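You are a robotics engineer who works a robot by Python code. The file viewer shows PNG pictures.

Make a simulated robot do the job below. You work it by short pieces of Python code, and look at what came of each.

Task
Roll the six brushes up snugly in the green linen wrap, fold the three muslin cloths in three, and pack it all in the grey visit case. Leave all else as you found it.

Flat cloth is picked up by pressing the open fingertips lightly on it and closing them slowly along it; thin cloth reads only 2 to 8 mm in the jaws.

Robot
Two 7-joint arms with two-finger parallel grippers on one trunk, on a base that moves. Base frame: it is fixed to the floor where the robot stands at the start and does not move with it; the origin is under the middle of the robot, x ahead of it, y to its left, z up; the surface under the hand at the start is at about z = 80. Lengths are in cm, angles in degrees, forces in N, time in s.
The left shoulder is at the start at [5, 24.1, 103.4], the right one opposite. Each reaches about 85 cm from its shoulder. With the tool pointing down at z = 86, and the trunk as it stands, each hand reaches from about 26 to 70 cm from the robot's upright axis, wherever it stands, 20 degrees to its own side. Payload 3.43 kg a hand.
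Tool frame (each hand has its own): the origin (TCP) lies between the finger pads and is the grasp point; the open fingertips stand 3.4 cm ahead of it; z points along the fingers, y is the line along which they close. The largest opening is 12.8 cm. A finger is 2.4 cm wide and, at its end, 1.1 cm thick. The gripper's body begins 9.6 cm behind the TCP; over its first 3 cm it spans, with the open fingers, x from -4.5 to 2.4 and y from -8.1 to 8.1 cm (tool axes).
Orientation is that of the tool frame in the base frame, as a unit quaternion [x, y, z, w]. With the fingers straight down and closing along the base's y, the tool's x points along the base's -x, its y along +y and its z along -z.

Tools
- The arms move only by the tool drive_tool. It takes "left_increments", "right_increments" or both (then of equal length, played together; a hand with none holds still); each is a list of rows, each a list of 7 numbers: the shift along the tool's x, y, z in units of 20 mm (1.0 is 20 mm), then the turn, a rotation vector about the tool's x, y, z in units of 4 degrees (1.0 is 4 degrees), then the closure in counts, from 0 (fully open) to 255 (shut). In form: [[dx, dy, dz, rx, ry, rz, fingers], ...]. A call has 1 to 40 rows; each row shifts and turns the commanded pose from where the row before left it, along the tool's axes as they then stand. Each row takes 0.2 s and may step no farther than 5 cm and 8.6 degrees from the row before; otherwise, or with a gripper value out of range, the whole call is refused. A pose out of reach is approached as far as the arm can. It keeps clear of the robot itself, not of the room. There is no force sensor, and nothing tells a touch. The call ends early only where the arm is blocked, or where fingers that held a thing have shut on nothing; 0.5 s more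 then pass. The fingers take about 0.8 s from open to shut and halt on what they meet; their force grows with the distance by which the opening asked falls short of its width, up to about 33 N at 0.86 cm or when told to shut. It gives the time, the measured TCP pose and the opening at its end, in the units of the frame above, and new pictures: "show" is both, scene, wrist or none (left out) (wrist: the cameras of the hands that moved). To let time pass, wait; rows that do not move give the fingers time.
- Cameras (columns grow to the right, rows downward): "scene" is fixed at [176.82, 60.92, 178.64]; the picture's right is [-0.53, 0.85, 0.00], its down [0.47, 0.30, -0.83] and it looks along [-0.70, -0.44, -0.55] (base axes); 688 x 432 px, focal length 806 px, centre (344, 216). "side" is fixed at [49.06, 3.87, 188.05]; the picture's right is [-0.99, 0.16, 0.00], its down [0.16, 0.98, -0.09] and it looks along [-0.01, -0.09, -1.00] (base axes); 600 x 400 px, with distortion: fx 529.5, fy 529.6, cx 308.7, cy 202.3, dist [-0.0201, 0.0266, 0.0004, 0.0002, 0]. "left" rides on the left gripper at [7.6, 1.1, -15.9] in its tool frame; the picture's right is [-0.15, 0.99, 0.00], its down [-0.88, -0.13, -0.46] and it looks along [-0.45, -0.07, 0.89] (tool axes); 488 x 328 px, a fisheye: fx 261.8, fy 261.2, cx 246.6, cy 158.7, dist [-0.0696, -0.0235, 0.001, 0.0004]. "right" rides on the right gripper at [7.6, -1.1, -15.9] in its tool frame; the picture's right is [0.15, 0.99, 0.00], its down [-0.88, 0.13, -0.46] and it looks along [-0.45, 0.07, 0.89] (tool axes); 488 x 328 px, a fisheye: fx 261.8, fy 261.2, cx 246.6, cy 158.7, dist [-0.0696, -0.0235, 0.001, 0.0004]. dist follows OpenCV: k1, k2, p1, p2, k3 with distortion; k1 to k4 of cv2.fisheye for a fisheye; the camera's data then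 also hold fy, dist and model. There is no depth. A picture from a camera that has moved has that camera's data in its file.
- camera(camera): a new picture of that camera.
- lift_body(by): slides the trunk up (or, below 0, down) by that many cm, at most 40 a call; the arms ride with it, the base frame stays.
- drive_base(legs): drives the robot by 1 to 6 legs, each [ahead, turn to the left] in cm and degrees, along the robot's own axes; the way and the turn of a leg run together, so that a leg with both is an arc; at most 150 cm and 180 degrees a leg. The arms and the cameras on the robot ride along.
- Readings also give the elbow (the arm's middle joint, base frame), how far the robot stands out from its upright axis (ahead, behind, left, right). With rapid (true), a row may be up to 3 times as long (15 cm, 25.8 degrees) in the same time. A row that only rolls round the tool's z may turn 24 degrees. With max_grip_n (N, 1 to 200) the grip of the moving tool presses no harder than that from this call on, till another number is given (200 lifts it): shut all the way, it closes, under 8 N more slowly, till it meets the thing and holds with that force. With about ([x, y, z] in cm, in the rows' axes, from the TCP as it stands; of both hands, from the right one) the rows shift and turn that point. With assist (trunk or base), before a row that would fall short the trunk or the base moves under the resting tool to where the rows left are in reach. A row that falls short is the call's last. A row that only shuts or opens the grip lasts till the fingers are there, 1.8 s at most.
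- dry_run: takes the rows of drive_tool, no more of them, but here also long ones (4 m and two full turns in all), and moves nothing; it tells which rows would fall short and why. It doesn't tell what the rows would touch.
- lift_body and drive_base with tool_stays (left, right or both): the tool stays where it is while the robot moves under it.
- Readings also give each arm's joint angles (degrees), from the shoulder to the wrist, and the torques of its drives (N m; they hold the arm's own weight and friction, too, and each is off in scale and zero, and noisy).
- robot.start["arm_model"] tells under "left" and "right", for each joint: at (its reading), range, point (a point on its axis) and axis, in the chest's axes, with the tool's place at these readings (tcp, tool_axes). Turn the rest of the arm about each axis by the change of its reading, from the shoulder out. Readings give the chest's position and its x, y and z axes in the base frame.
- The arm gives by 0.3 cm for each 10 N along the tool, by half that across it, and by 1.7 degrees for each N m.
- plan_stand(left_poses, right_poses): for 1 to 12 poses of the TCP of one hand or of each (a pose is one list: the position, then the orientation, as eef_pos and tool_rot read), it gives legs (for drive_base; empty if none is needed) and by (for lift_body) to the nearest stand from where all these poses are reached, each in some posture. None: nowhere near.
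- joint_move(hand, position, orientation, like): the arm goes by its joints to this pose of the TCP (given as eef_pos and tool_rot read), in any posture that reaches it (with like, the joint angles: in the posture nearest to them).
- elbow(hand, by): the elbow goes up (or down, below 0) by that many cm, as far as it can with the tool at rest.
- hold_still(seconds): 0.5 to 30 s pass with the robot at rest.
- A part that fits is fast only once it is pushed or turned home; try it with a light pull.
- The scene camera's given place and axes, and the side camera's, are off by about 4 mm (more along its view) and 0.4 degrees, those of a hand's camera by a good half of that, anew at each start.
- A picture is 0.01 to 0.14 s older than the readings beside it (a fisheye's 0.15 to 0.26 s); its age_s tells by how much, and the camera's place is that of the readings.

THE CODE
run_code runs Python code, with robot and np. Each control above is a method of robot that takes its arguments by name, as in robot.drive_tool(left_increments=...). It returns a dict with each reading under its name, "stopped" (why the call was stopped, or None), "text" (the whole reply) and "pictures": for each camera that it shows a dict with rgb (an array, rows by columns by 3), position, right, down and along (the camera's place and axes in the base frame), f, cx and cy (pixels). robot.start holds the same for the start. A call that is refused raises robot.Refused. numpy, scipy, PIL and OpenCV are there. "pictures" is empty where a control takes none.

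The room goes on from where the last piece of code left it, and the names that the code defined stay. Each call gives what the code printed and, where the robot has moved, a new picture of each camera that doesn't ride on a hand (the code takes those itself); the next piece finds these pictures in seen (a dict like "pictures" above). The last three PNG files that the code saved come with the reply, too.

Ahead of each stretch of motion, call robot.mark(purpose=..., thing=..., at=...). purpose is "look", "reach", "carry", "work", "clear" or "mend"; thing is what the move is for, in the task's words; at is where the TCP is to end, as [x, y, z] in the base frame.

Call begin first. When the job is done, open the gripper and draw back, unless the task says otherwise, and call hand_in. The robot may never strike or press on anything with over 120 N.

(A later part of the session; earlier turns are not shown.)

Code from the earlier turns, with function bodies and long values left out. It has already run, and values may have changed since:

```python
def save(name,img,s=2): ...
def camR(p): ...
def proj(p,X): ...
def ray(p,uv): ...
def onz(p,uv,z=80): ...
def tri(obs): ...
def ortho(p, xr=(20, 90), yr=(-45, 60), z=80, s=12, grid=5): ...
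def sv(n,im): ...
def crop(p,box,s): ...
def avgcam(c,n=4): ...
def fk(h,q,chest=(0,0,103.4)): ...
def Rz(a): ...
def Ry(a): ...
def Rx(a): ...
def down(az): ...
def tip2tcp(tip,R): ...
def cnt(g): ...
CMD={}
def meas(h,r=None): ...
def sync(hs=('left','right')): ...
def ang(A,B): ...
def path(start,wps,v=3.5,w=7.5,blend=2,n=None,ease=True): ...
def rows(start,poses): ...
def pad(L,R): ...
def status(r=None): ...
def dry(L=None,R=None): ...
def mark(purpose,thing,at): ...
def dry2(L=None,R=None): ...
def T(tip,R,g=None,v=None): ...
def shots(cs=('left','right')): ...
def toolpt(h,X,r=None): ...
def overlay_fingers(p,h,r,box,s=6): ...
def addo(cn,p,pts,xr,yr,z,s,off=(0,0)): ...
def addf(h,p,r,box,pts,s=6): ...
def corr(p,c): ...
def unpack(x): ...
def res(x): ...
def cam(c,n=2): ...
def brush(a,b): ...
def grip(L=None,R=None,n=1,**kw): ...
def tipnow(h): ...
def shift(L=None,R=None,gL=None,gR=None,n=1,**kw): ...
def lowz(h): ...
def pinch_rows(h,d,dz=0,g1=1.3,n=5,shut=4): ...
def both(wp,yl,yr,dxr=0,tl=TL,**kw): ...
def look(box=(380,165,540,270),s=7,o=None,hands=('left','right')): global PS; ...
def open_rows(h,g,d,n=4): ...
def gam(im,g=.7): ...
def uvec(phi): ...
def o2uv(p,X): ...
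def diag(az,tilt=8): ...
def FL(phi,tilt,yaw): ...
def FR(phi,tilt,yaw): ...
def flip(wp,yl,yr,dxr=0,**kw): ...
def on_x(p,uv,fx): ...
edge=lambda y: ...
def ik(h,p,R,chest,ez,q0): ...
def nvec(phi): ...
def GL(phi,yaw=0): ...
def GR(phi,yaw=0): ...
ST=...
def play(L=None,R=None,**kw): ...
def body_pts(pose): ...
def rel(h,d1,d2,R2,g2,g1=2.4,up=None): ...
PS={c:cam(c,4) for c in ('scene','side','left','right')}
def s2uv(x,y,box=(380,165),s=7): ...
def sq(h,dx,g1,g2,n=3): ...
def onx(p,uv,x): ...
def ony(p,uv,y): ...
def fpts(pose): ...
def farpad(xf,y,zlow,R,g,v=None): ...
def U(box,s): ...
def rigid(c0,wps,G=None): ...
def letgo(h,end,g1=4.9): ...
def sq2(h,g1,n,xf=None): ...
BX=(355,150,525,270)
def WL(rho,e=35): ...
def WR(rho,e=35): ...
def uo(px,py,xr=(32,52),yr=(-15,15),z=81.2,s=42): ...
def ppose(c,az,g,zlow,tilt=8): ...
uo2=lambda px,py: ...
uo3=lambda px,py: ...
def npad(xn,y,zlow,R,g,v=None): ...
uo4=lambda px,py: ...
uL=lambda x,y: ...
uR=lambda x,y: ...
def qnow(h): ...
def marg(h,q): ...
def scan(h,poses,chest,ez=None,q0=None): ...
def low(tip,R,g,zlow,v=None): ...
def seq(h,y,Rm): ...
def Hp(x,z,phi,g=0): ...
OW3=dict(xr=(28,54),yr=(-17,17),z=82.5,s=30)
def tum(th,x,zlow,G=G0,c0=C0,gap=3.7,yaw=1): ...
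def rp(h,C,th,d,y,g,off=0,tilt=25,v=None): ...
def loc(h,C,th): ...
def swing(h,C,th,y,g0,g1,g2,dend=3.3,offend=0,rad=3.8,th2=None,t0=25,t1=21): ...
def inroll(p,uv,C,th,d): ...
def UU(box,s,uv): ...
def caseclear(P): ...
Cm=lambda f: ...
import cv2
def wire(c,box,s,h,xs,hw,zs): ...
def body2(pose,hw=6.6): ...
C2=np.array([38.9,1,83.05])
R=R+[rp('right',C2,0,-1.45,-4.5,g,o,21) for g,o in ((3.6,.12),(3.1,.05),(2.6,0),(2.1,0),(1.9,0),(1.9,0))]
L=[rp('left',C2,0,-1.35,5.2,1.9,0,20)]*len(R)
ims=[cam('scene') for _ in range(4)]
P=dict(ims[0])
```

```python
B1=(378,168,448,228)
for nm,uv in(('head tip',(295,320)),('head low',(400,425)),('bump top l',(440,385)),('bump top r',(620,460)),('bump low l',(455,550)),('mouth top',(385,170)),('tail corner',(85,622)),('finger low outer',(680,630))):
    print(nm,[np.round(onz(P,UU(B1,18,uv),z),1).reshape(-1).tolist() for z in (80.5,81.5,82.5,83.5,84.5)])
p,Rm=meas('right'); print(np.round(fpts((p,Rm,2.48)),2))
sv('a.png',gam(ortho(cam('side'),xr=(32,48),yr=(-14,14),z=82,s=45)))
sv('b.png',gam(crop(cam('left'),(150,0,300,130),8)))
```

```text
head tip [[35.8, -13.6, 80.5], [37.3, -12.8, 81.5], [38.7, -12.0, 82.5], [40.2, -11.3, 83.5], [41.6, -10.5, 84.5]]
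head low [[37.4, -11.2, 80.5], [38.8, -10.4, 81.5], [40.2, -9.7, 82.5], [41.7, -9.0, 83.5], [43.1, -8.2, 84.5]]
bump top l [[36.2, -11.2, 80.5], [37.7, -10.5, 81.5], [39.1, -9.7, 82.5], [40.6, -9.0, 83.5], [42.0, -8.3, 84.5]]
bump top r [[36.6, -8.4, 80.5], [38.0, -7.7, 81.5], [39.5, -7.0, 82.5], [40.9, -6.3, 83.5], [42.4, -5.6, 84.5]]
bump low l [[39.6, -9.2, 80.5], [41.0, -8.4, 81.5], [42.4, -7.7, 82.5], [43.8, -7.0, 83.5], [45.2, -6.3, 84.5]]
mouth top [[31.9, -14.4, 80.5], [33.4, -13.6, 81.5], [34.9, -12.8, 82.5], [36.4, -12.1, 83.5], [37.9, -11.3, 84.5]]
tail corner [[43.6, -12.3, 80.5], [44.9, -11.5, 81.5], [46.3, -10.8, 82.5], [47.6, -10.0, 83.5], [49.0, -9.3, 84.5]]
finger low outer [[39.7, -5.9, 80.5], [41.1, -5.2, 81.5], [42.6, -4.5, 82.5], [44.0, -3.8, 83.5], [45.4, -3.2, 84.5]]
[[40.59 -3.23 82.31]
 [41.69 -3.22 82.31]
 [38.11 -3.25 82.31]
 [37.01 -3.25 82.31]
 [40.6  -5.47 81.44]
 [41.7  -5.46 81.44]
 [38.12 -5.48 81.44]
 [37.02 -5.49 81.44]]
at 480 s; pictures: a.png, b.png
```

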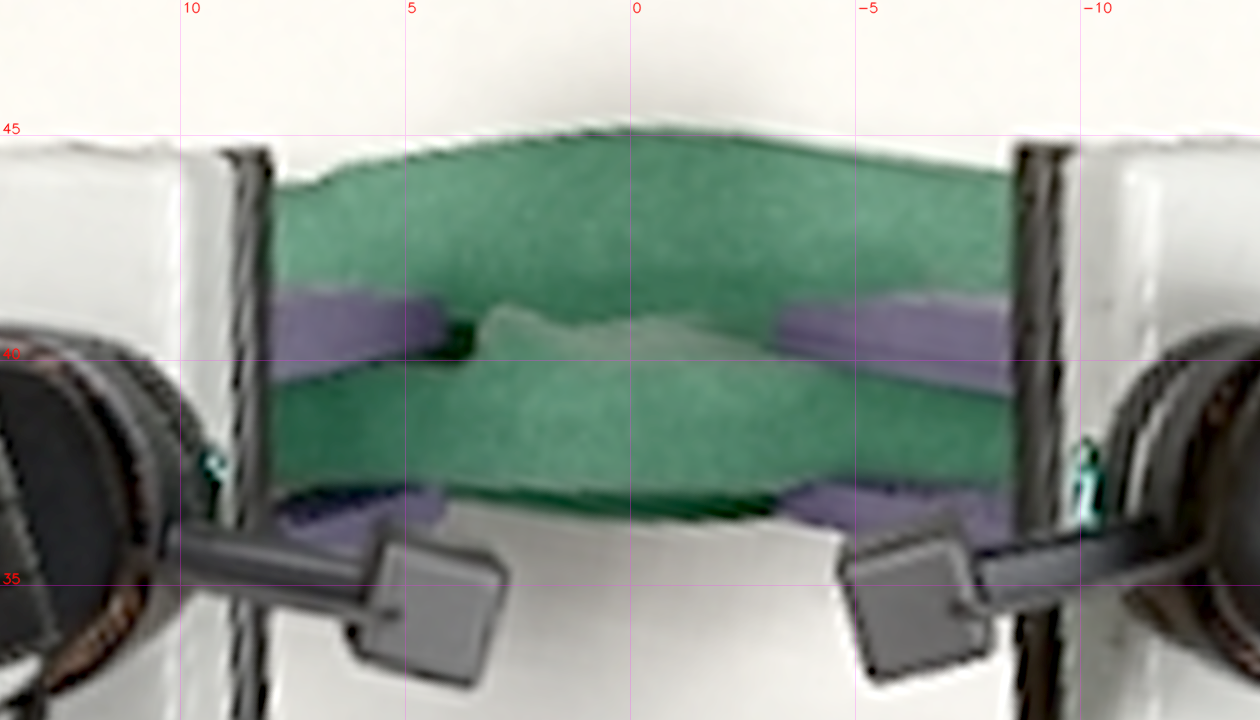

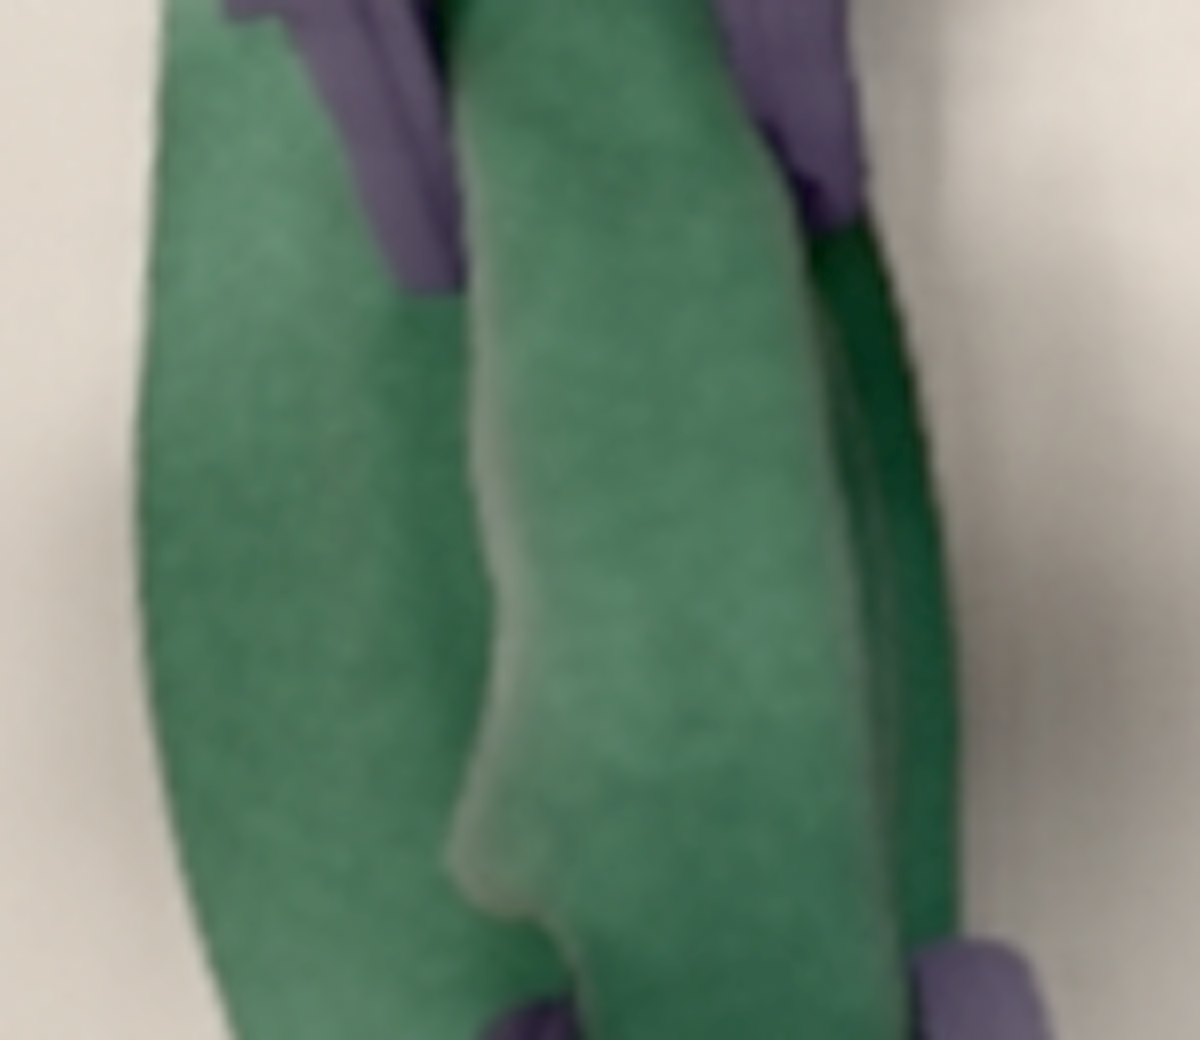

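```python
PL,PR,PD=cam('left'),cam('right'),cam('side')
sd=np.asarray(proj(PD,np.array([41.1,2.8,82.]))).reshape(-1)[:2]
print(tri([(PL,(207.5,108)),(PR,(283,56)),(PD,tuple(sd))]))
print(tri([(PL,(207.5,108)),(PR,(283,56))]))
im=np.ascontiguousarray(gam(crop(P,(378,168,510,240),10)))
def mk(im,box,s,Pc,pts,col):
    for q in pts:
        uv=(np.asarray(proj(Pc,np.array(q,float))).reshape(-1)[:2]-box[:2]+.5)*s
        cv2.circle(im,(int(uv[0]),int(uv[1])),4,col,-1)
bx=np.array((378,168,510,240))
mk(im,bx,10,P,[(41,2.8,z) for z in(81,82,83,84,85)],(255,0,0))
mk(im,bx,10,P,[(40.3,y,80.8) for y in(-12,-8,-4,0,4,8,12)],(0,0,255))
mk(im,bx,10,P,[(40.3,y,84.9) for y in(-12,-8,-4,0,4,8,12)],(255,255,0))
sv('a.png',im); sv('b.png',gam(crop(PR,(200,0,330,140),8)))
```

```text
(array([41.27100496,  2.75411052, 82.59494104]), [0.17, 0.1, 0.14])
(array([41.38067445,  2.75709702, 82.32289672]), [0.11, 0.11])
at 484 s; pictures: a.png, b.png
```

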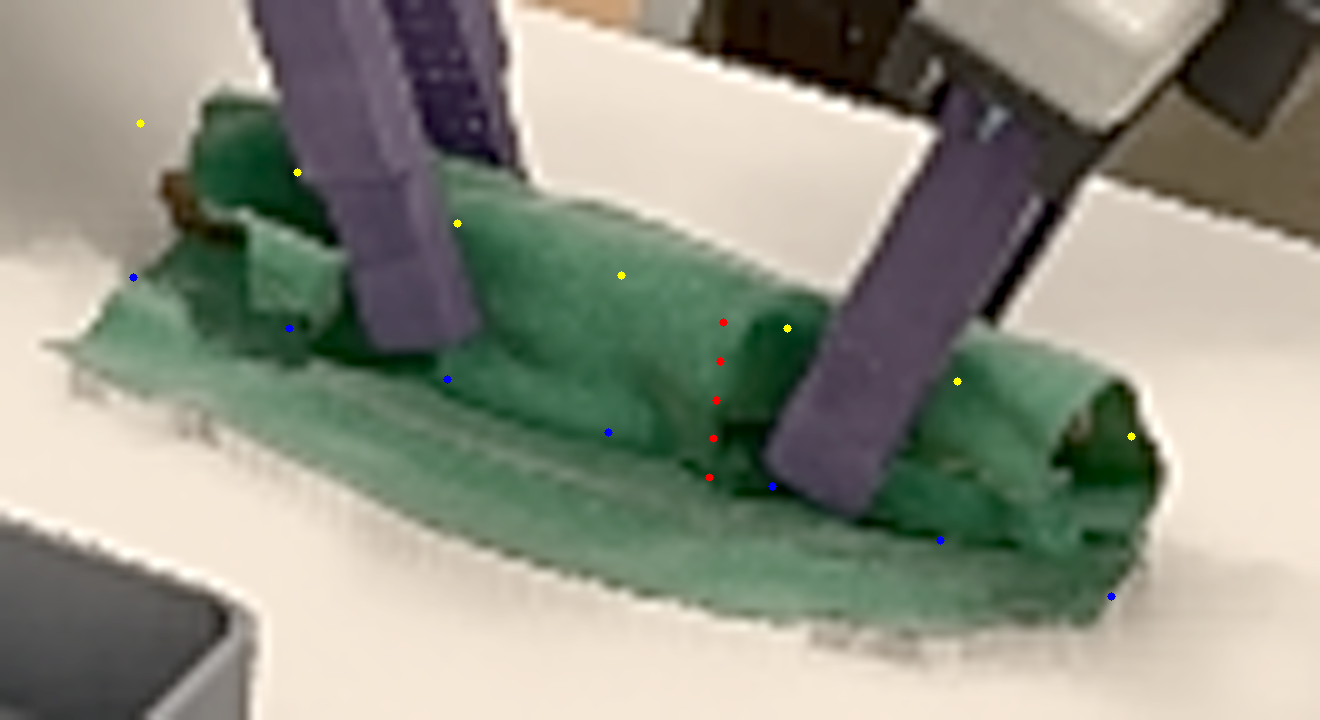

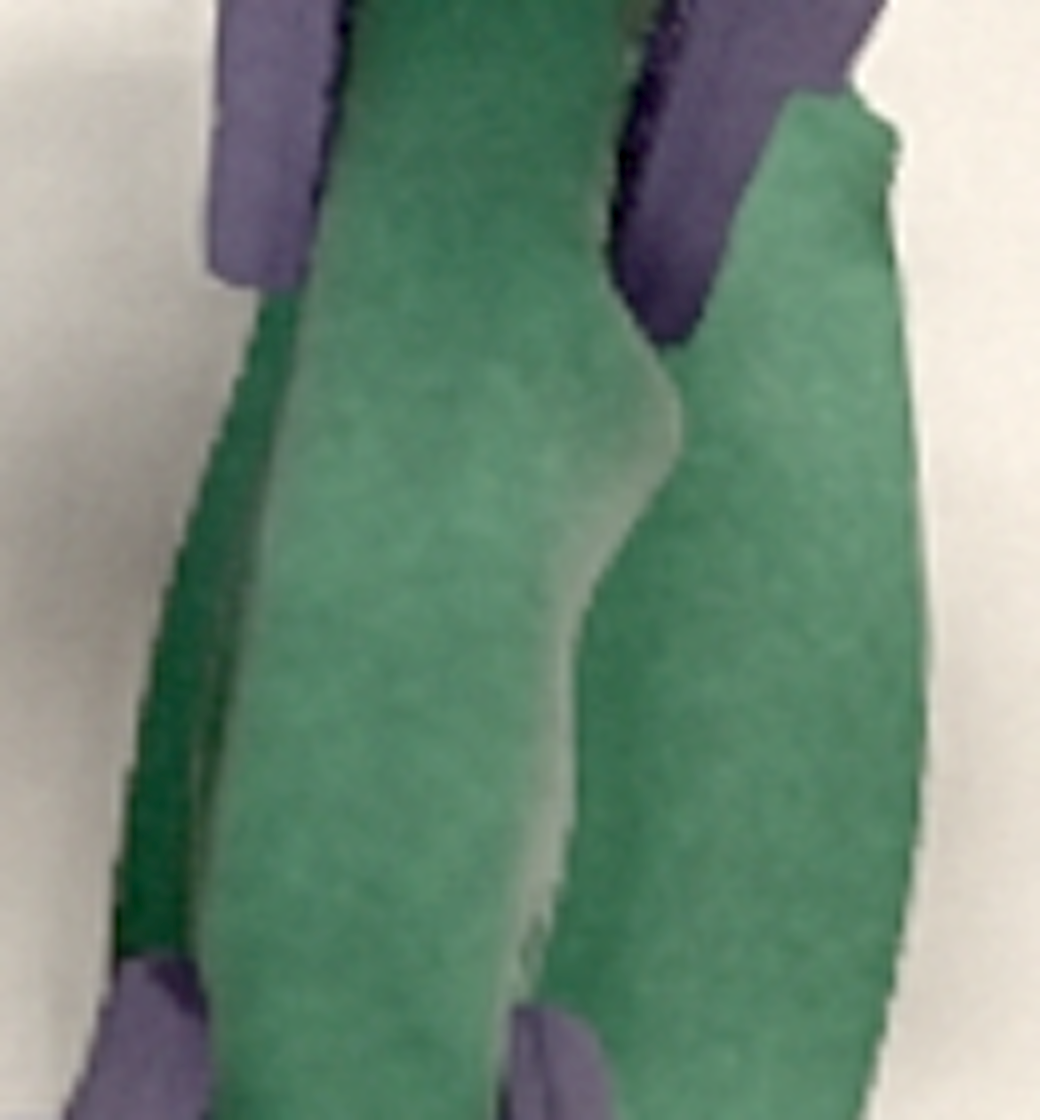

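```python
G2={h:(CMD[h][0].copy(),CMD[h][1].copy(),CMD[h][2]) for h in CMD}
def tum2(th,x,z,G=G2,c0=C2):
    Q=Ry(th); return {h:(np.array([x,c0[1],z])+Q@(G[h][0]-c0),Q@G[h][1],G[h][2]) for h in G}
PP=[tum2(*w) for w in ((2,39.1,83.35),(7,39.3,83.6),(13,39.45,83.8),(18,39.5,83.9))]
L=[p['left'] for p in PP]; R=[p['right'] for p in PP]
mark('work','brushes in the green linen wrap',R[-1][0]); play(L,R)
look(BX,8,OW3,('left','right'))
```

```text
L pos [40.05  6.21 85.53] err [-0.02 -0.15 -0.12] rot err 0.3 gap 2.94 q [103.4, 32.1, -111.1, 97.8, -53.5, 66.9, -33.3] elb [31.7, 39.0, 114.1]
R pos [40.03 -5.63 85.54] err [-0.    0.09  0.  ] rot err 0.8 gap 2.42 q [97.5, 33.2, -103.7, 97.1, -57.5, 70.4, -31.3] elb [31.8, -39.5, 111.5]
t 485.3 stopped None chest [0.0, -0.0, 108.5]
wall 48 s, rows 4
at 486 s; pictures: scene, side, a.png, b.png, c.png
```

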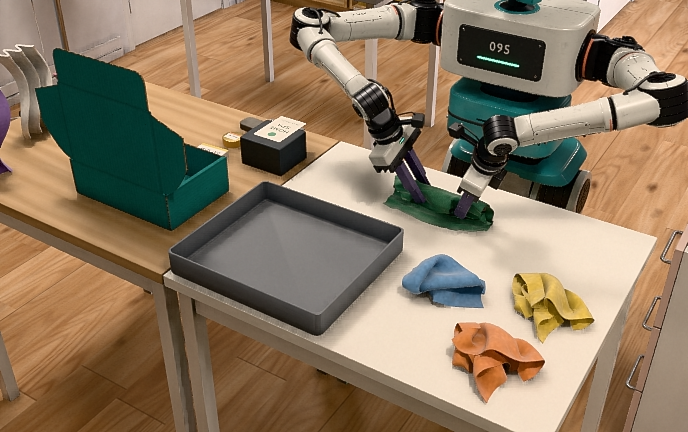

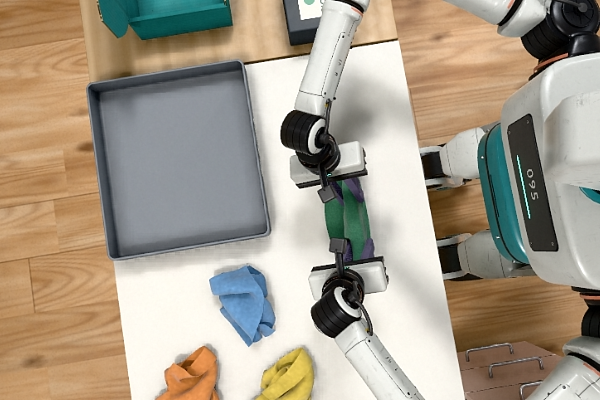

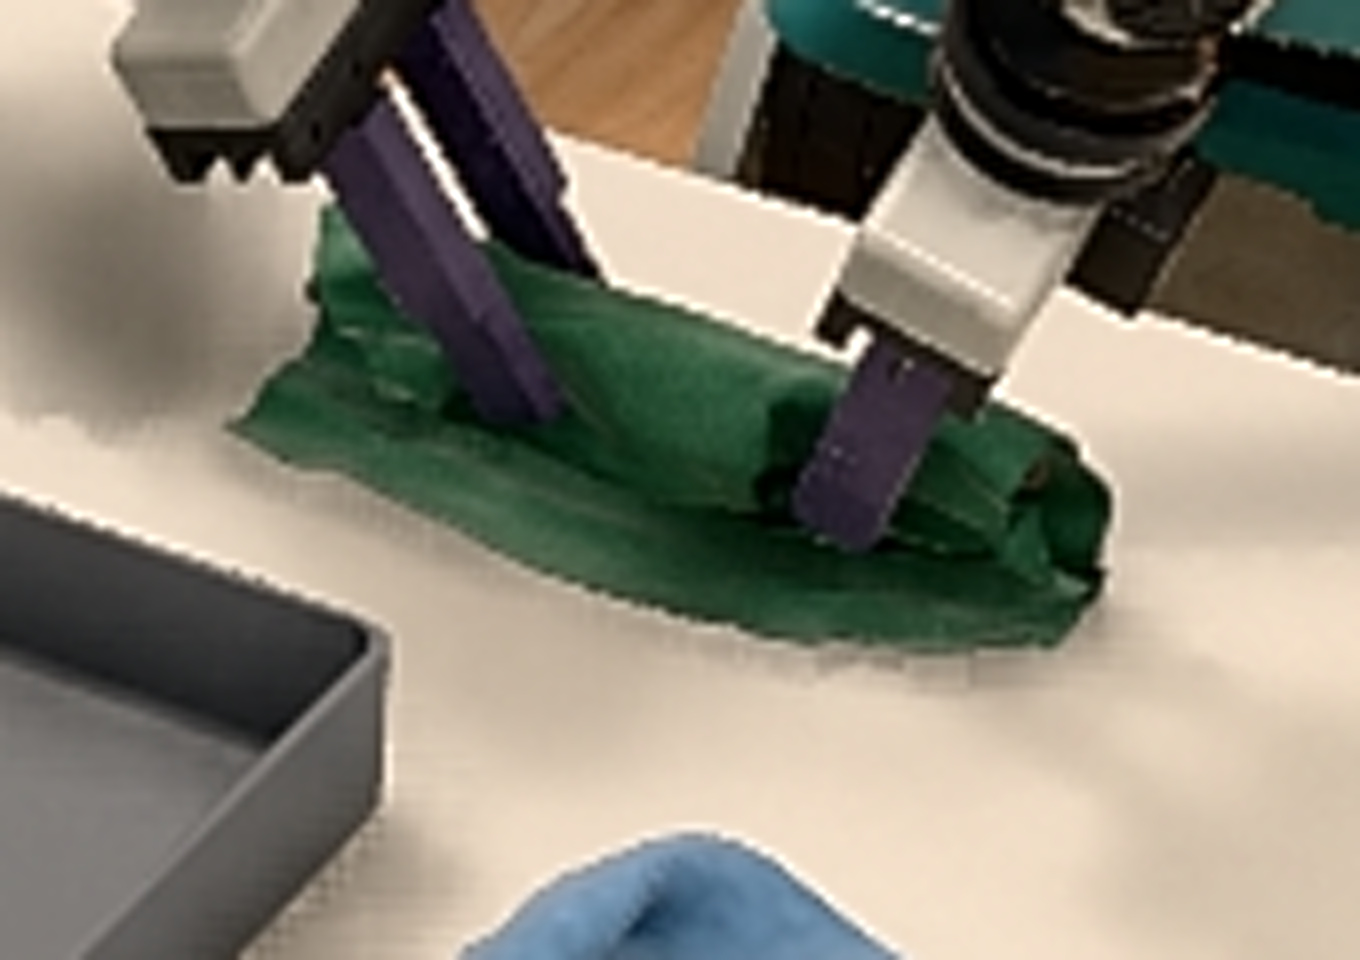

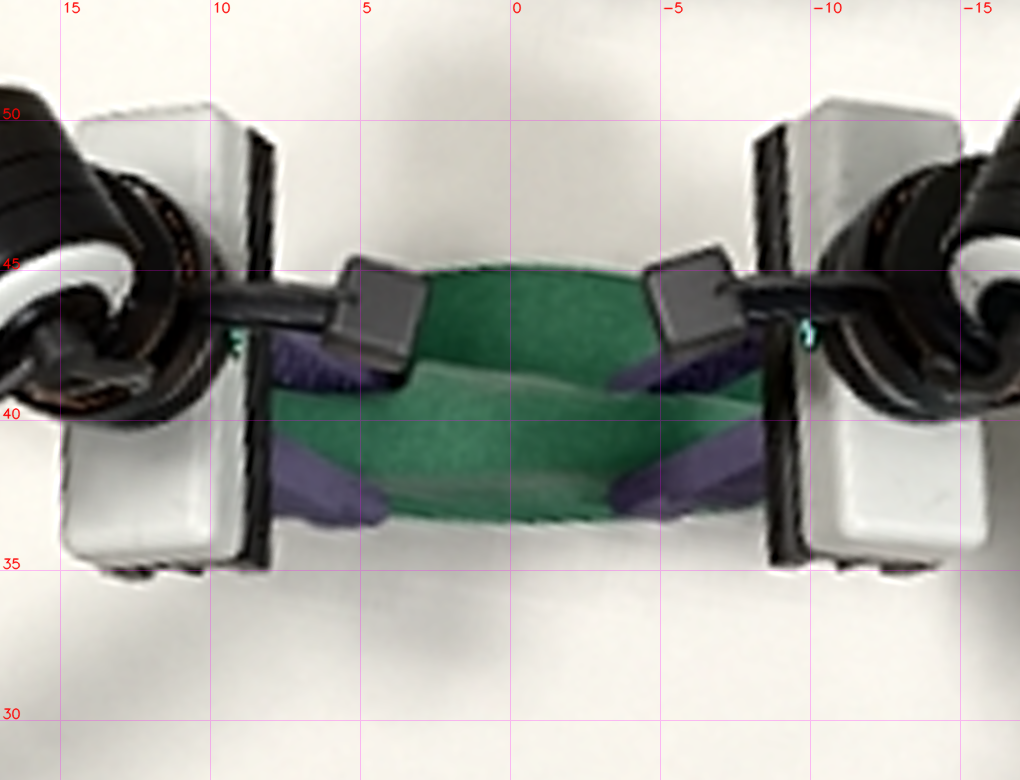

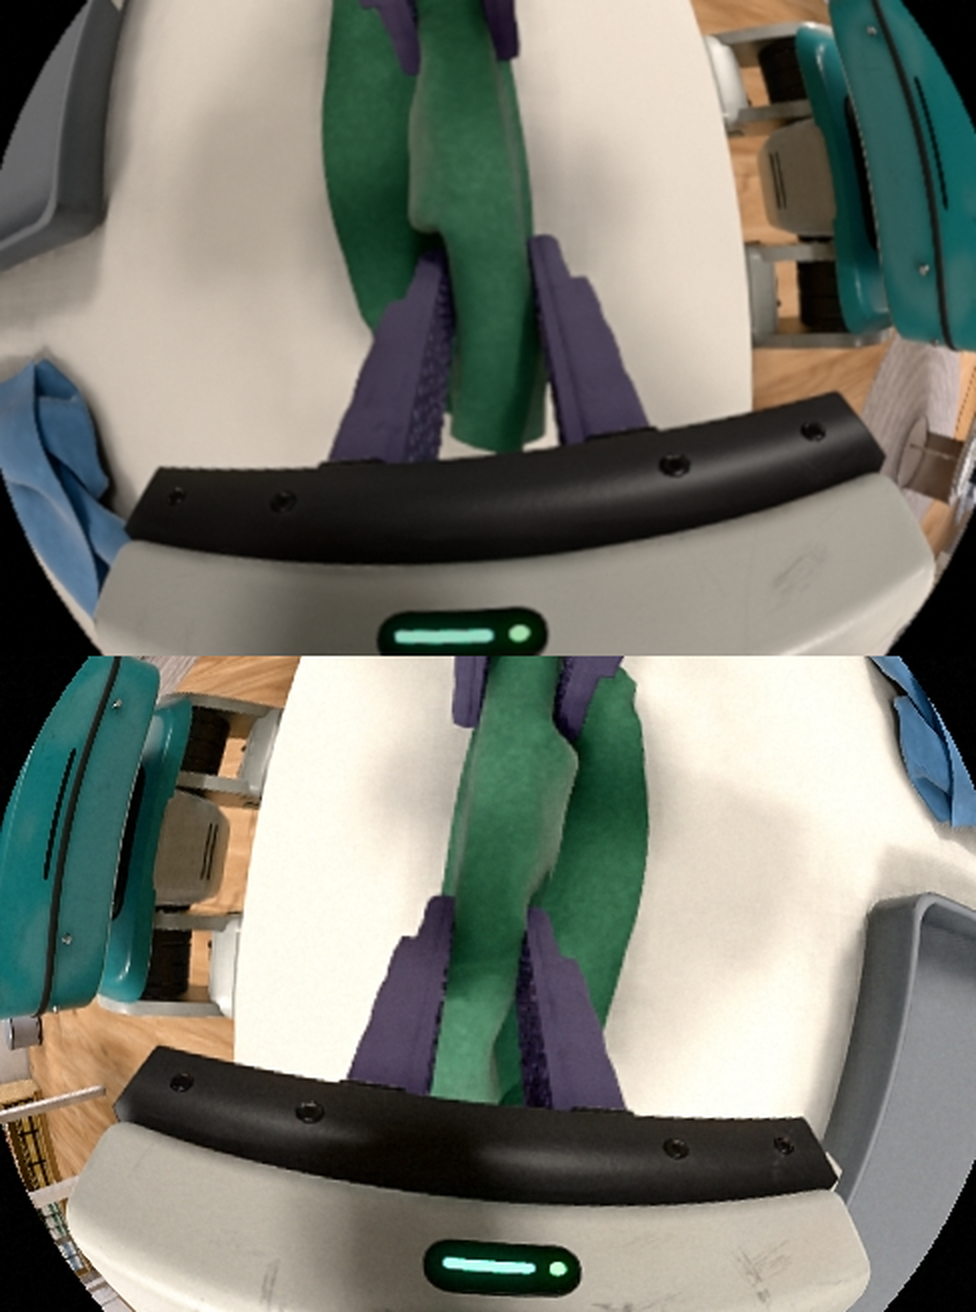

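```python
W=[(th,np.interp(th,[18,30,68],[39.5,39.4,36.9]),np.interp(th,[18,35,55,68],[83.9,84.0,83.9,83.65])) for th in (22,28,34,40,46,52,58,63,66.5,68)]
PP=[tum2(*w) for w in W]; C3=np.array([W[-1][1],1,W[-1][2]])
L=[p['left'] for p in PP]; R=[p['right'] for p in PP]
print([round(fpts((x[0],x[1],2.94))[:,2].min(),2) for x in L],[round(body2(x)[:,2].min(),1) for x in R],caseclear(R))
r=dry(L,R)
if 'every row' in r['text']:
    mark('work','brushes in the green linen wrap',R[-1][0]); play(L,R)
    look(BX,8,OW3,('left','right'))
```

```text
[np.float64(81.33), np.float64(81.2), np.float64(81.1), np.float64(80.97), np.float64(80.87), np.float64(80.81), np.float64(80.73), np.float64(80.66), np.float64(80.62), np.float64(80.61)] [np.float64(90.5), np.float64(89.5), np.float64(88.4), np.float64(87.2), np.float64(86.0), np.float64(84.7), np.float64(83.4), np.float64(82.3), np.float64(81.5), np.float64(81.2)] 2.06
10 rows; every row is in reach
L pos [38.6   6.22 84.23] err [-0.01 -0.14 -0.11] rot err 0.3 gap 2.94 q [81.5, 12.2, -109.8, 47.9, -25.0, 110.4, -41.8] elb [35.3, 28.8, 103.3]
R pos [38.45 -5.64 84.2 ] err [-0.05  0.08 -0.1 ] rot err 0.7 gap 2.39 q [78.3, 13.1, -102.6, 48.4, -29.4, 110.7, -38.3] elb [34.9, -29.3, 101.9]
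t 491.5 stopped None chest [0.01, -0.0, 108.52]
wall 95 s, rows 10
at 493 s; pictures: scene, side, a.png, b.png, c.png
```

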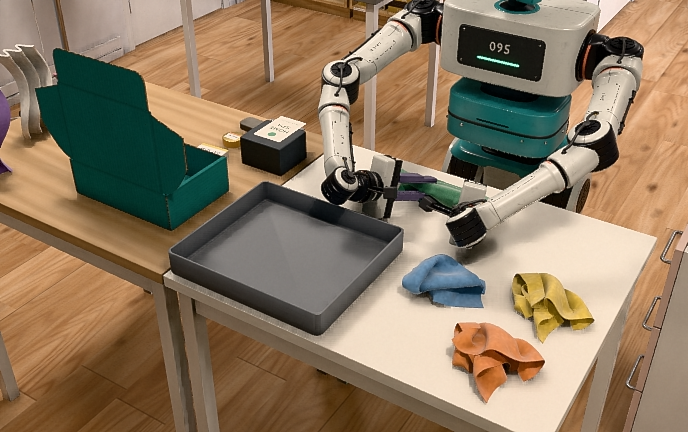

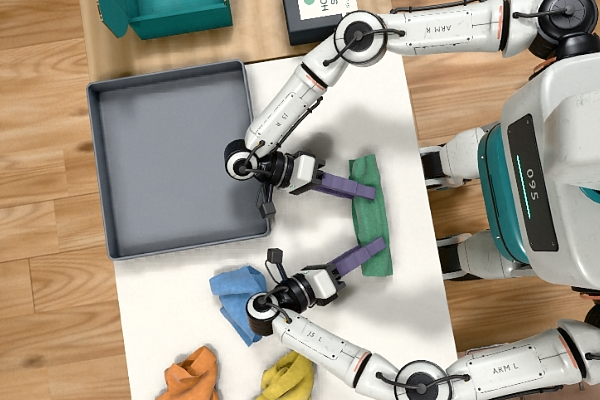

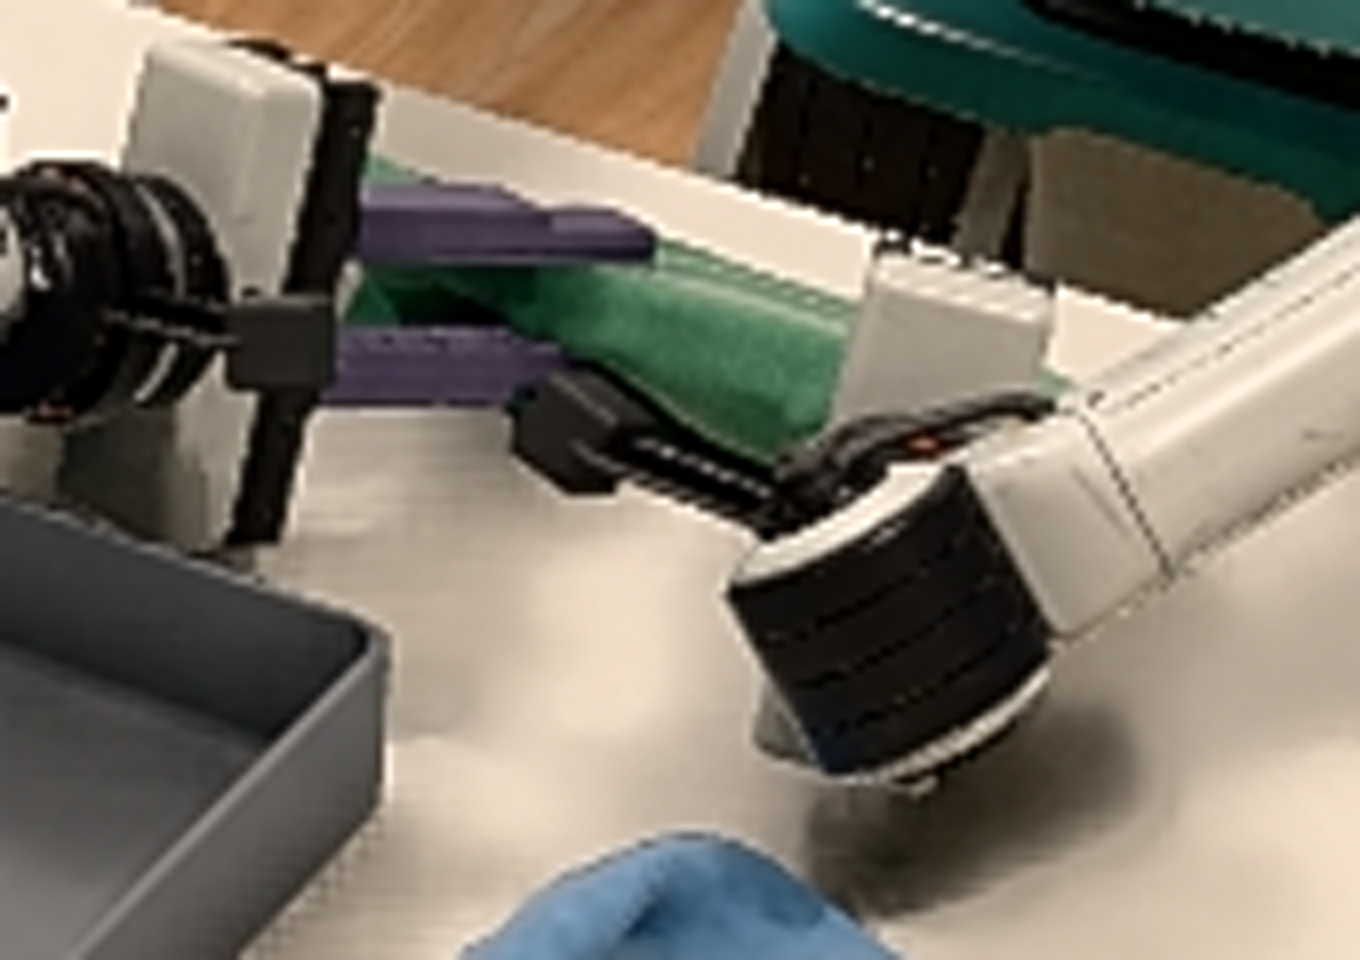

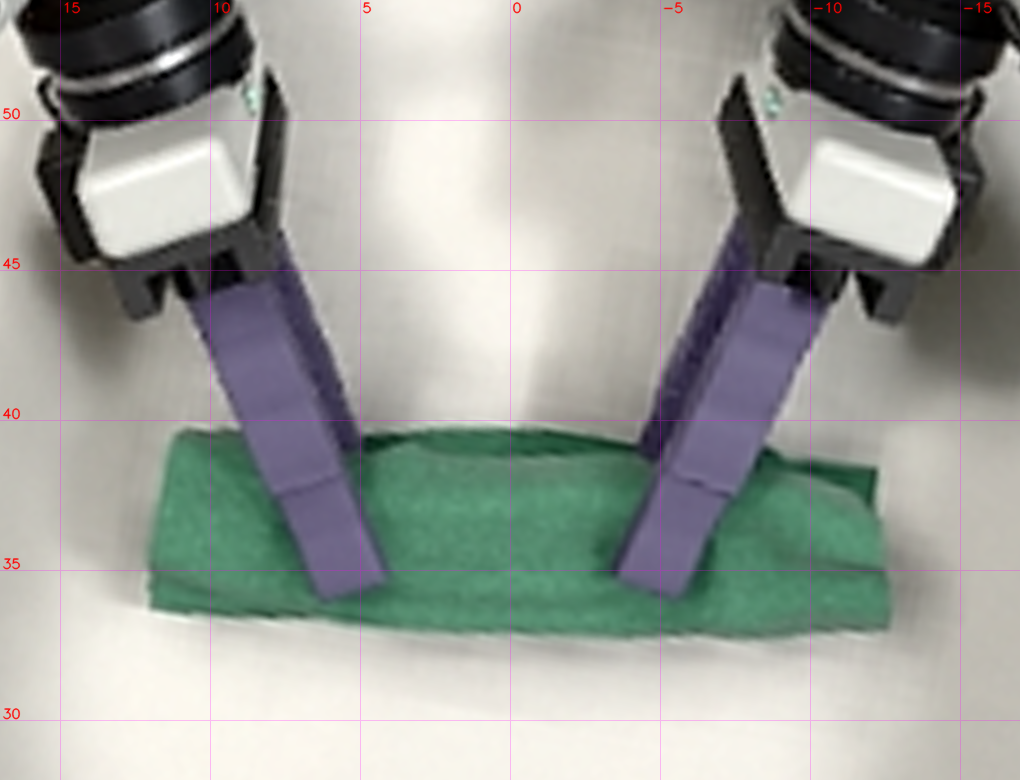

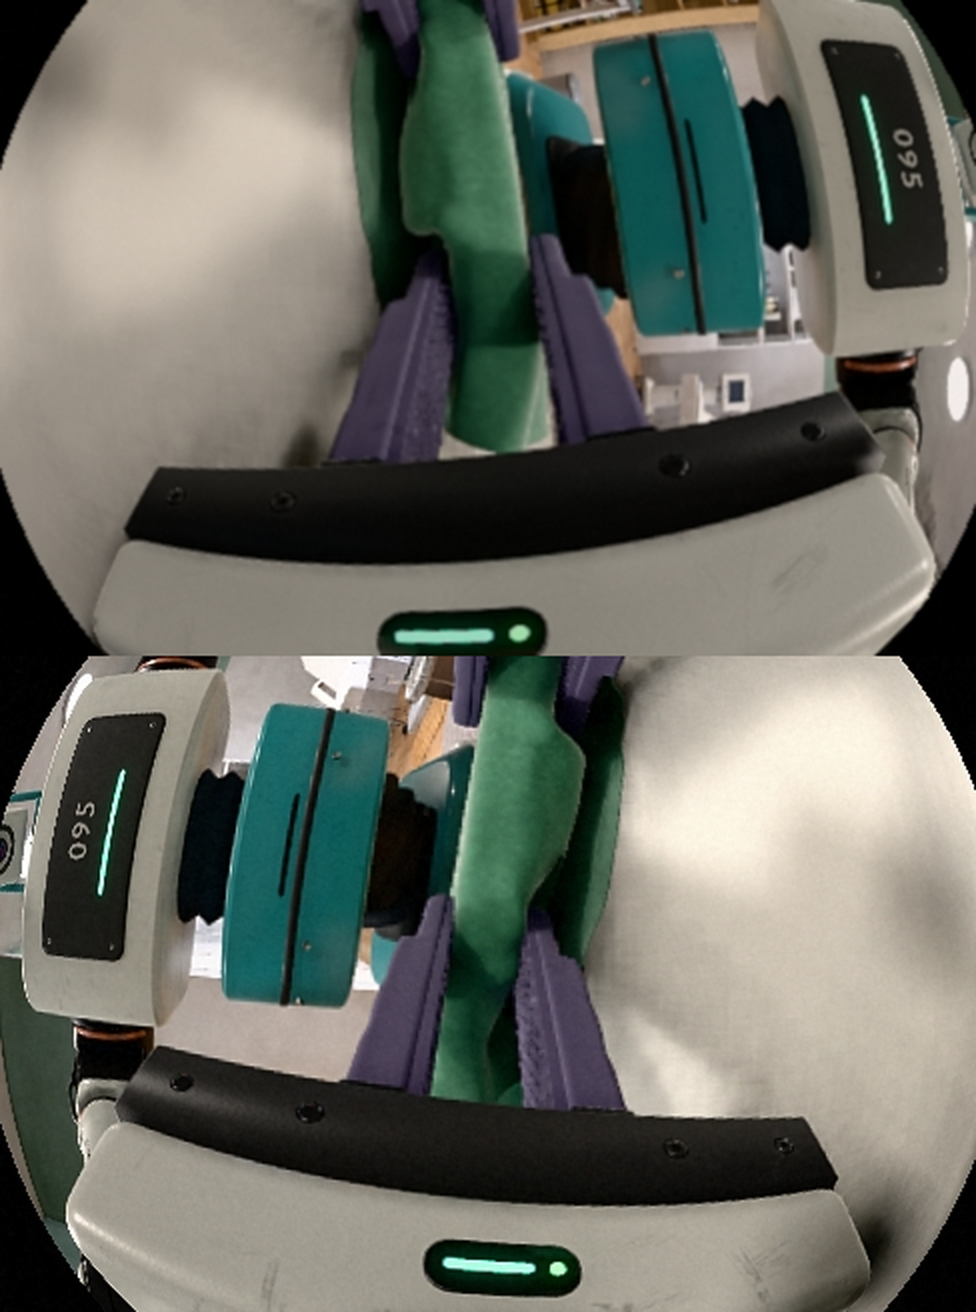

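```python
print(C3,loc('left',C3,68),loc('right',C3,68))
def swing2(h,C,th,y,g0,g1,g2,dend=3.0,offend=0,rad=3.7,th2=None,t0=20,t1=20,clear=2.6):
    l=loc(h,C,th); y0=tipnow(h)[1]; sg=1 if h=='left' else -1; th2=th-90 if th2 is None else th2
    p,Rm,_=CMD[h]; e1=Ry(th)@[1,0,0]; sh=-(g1-g0)/2+.2
    a=[(p+e1*sh*.3,Rm,g0+.25),(p+e1*sh,Rm,g1)]
    o=l[0]+sh
    wp=[rp(h,C,th-3,1.0,y0+sg*.6,g1,o+.05,t0,1.0),rp(h,C,th-11,clear,y0+sg*1.0,g1,o+.5,t0,1.0),rp(h,C,th-24,rad,y0+sg*1.0,g1,o*.5+.4,t0),rp(h,C,(th+th2)/2-5,rad,(y0+y)/2+sg*.3,(g1+g2)/2,0,(t0+t1)/2),rp(h,C,th2,dend,y,g2,offend,t1)]
    return a+path(a[-1],wp,blend=1.2,w=7.5)
L=swing2('left',C3,68,5.0,2.94,3.9,6.0,offend=-.35,th2=-21)
for x in L[:10]:
    q=(fpts(x)-C3)@Ry(68); i=np.argsort(q[:,0]); lead=q[i[4:]]; tr=q[i[:4]]
    print('lead e1 %.2f e3 %.2f | trail e1 %.2f e3 %.2f'%(lead[:,0].min(),lead[:,2].min(),tr[:,0].max(),tr[:,2].min()),'z %.2f'%fpts(x)[:,2].min(),np.round(body2(x)[np.argmin(body2(x)[:,2])],1))
r=dry(L+[rp('left',C3,-22,-1.25,5.0,6,-.35,20)],None)
if 'every row' in r['text']:
    mark('reach','brushes in the green linen wrap',L[-1][0]); play(L,None)
    look(BX,8,OW3,('left','right'))
```

```text
[36.9   1.   83.65] [ 1.0708861e-14  4.2000000e+00 -1.3500000e+00] [-2.78640278e-15 -5.50000000e+00 -1.45000000e+00]
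lead e1 1.51 e3 -1.76 | trail e1 -1.68 e3 -1.76 z 80.57 [48.6 12.1 81.3]
lead e1 1.67 e3 -1.76 | trail e1 -2.23 e3 -1.76 z 80.42 [48.5 12.1 81.5]
lead e1 1.67 e3 -1.32 | trail e1 -2.23 e3 -1.37 z 80.59 [48.9 12.2 81.8]
lead e1 1.66 e3 -0.35 | trail e1 -2.22 e3 -0.50 z 80.96 [49.8 12.4 82.4]
lead e1 1.64 e3 0.65 | trail e1 -2.20 e3 0.36 z 81.33 [50.7 12.7 83.2]
lead e1 1.60 e3 1.73 | trail e1 -2.16 e3 1.08 z 81.76 [51.6 12.9 84.4]
lead e1 1.36 e3 2.73 | trail e1 -2.25 e3 1.60 z 82.33 [52.3 13.1 86.2]
lead e1 0.72 e3 3.49 | trail e1 -2.66 e3 1.77 z 83.21 [52.3 13.1 88.5]
lead e1 0.15 e3 3.87 | trail e1 -3.06 e3 1.50 z 83.90 [51.8 13.  90.6]
lead e1 -0.33 e3 3.87 | trail e1 -3.43 e3 0.76 z 84.37 [50.7 12.8 92.4]
19 rows; every row is in reach
L pos [34.4   6.01 89.13] err [ 0.05 -0.15 -0.18] rot err 0.3 gap 6.05 q [125.8, 36.4, -121.2, 141.8, -106.7, 47.8, 17.9] elb [26.7, 41.1, 122.9]
R pos [38.44 -5.63 84.21] err [-0.06  0.09 -0.09] rot err 0.6 gap 2.39 q [79.0, 13.0, -104.4, 48.4, -28.1, 110.4, -39.0] elb [35.0, -29.2, 102.2]
t 499.7 stopped None chest [0.01, -0.0, 108.54]
wall 122 s, rows 18
at 501 s; pictures: scene, side, a.png, b.png, c.png
```

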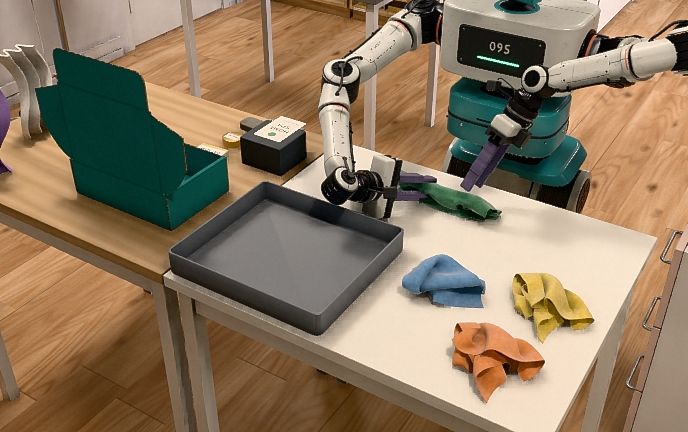

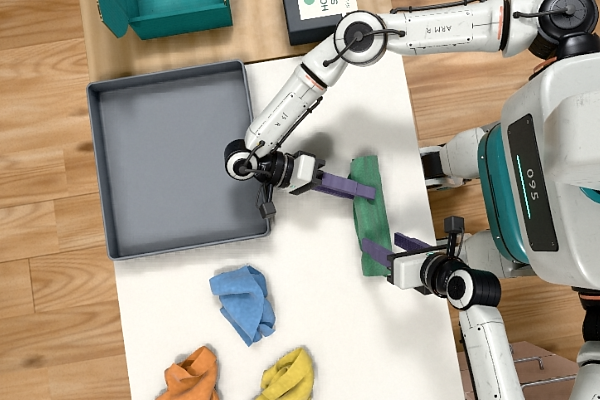

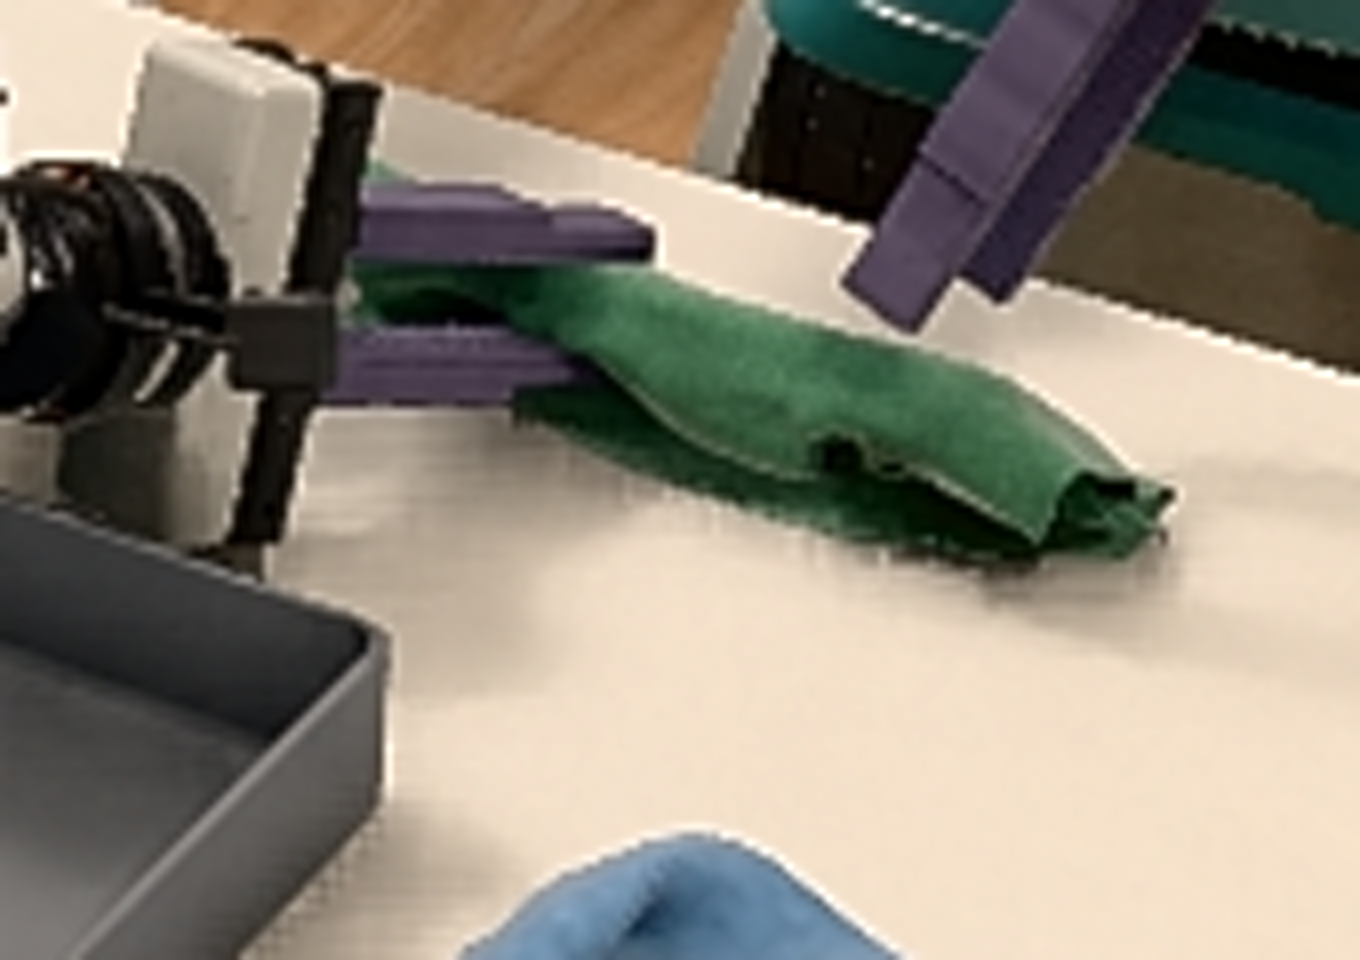

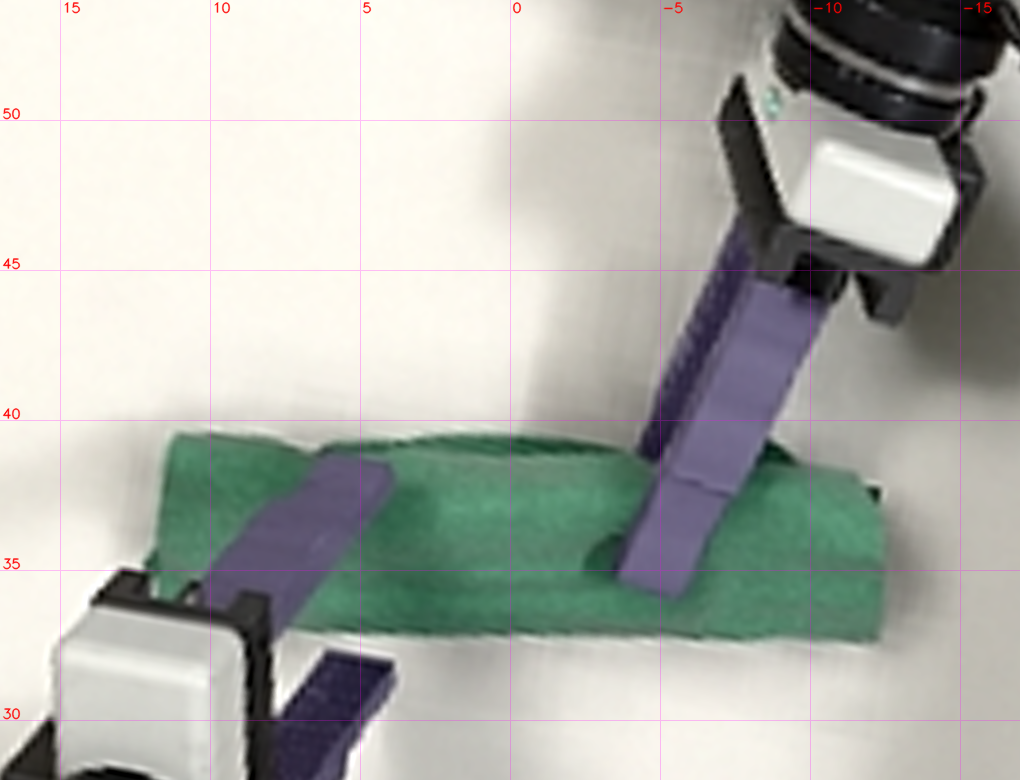

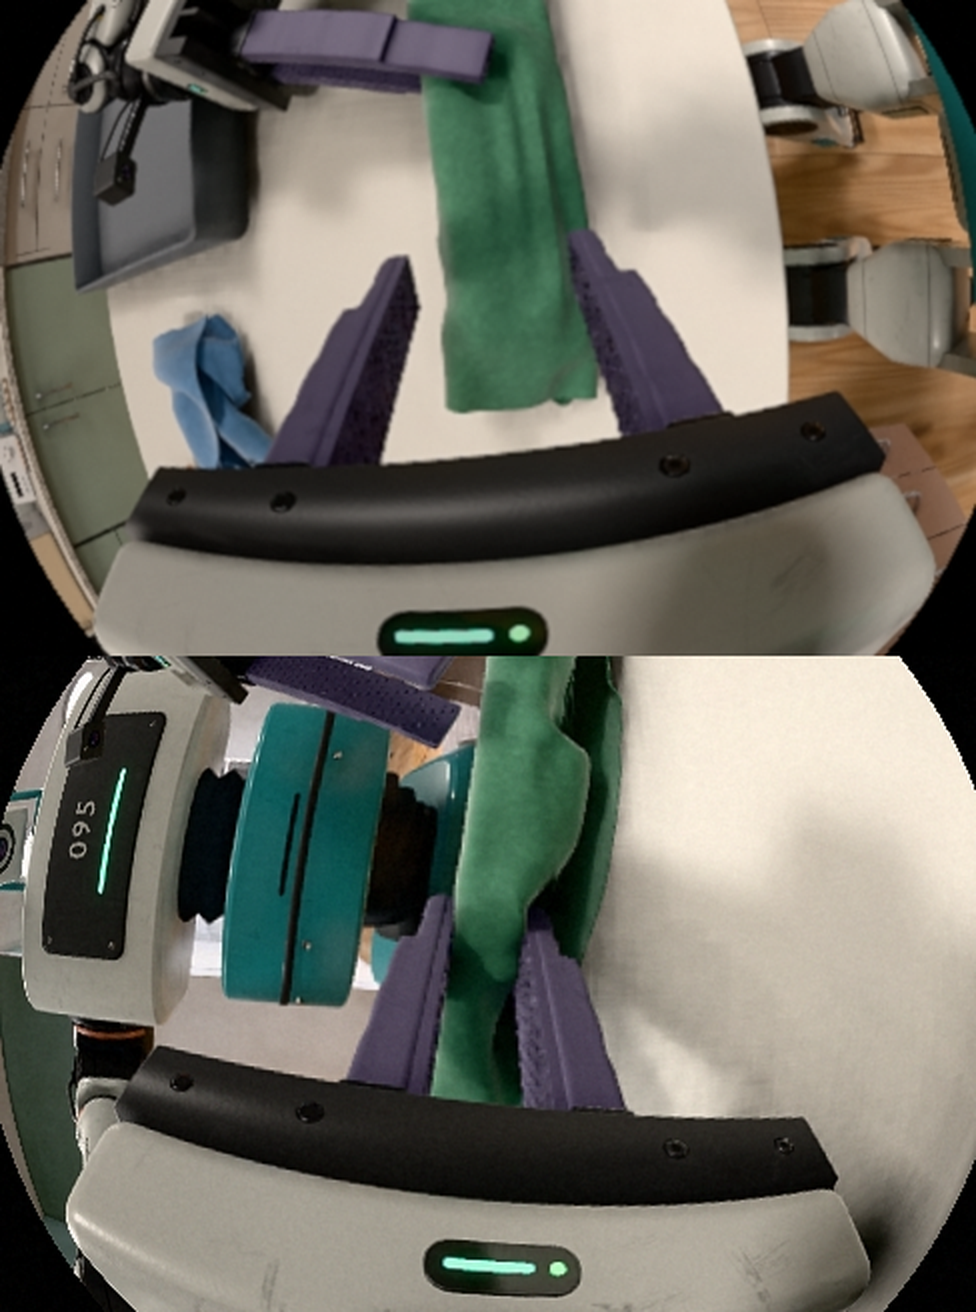

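```python
def avg(c,n=4):
    ims=[cam(c) for _ in range(n)]; P=dict(ims[0]); P['rgb']=np.mean([i['rgb'].astype(float) for i in ims],0).astype(np.uint8); return P
P=avg('scene',3); PL=cam('left'); PD=cam('side')
bx=np.array((440,185,510,230)); im=np.ascontiguousarray(gam(crop(P,tuple(bx),18)))
mk(im,bx,18,P,[(x,11.7,80.2) for x in(33,35,37,39)],(255,0,0)); mk(im,bx,18,P,[(x,11.7,82.2) for x in(33,35,37,39)],(255,255,0))
sv('a.png',im)
g=PL['rgb'].astype(float); 
c=crop(PL,(200,0,320,215),6).astype(float); c=np.clip((c-c[:,200:520].min())*2.0,0,255).astype(np.uint8); sv('b.png',c)
o=ortho(PD,xr=(30,43),yr=(-14,14),z=82,s=45).astype(float); sv('c.png',np.clip(o*1.5,0,255).astype(np.uint8))
```

```text
at 505 s; pictures: a.png, b.png, c.png
```

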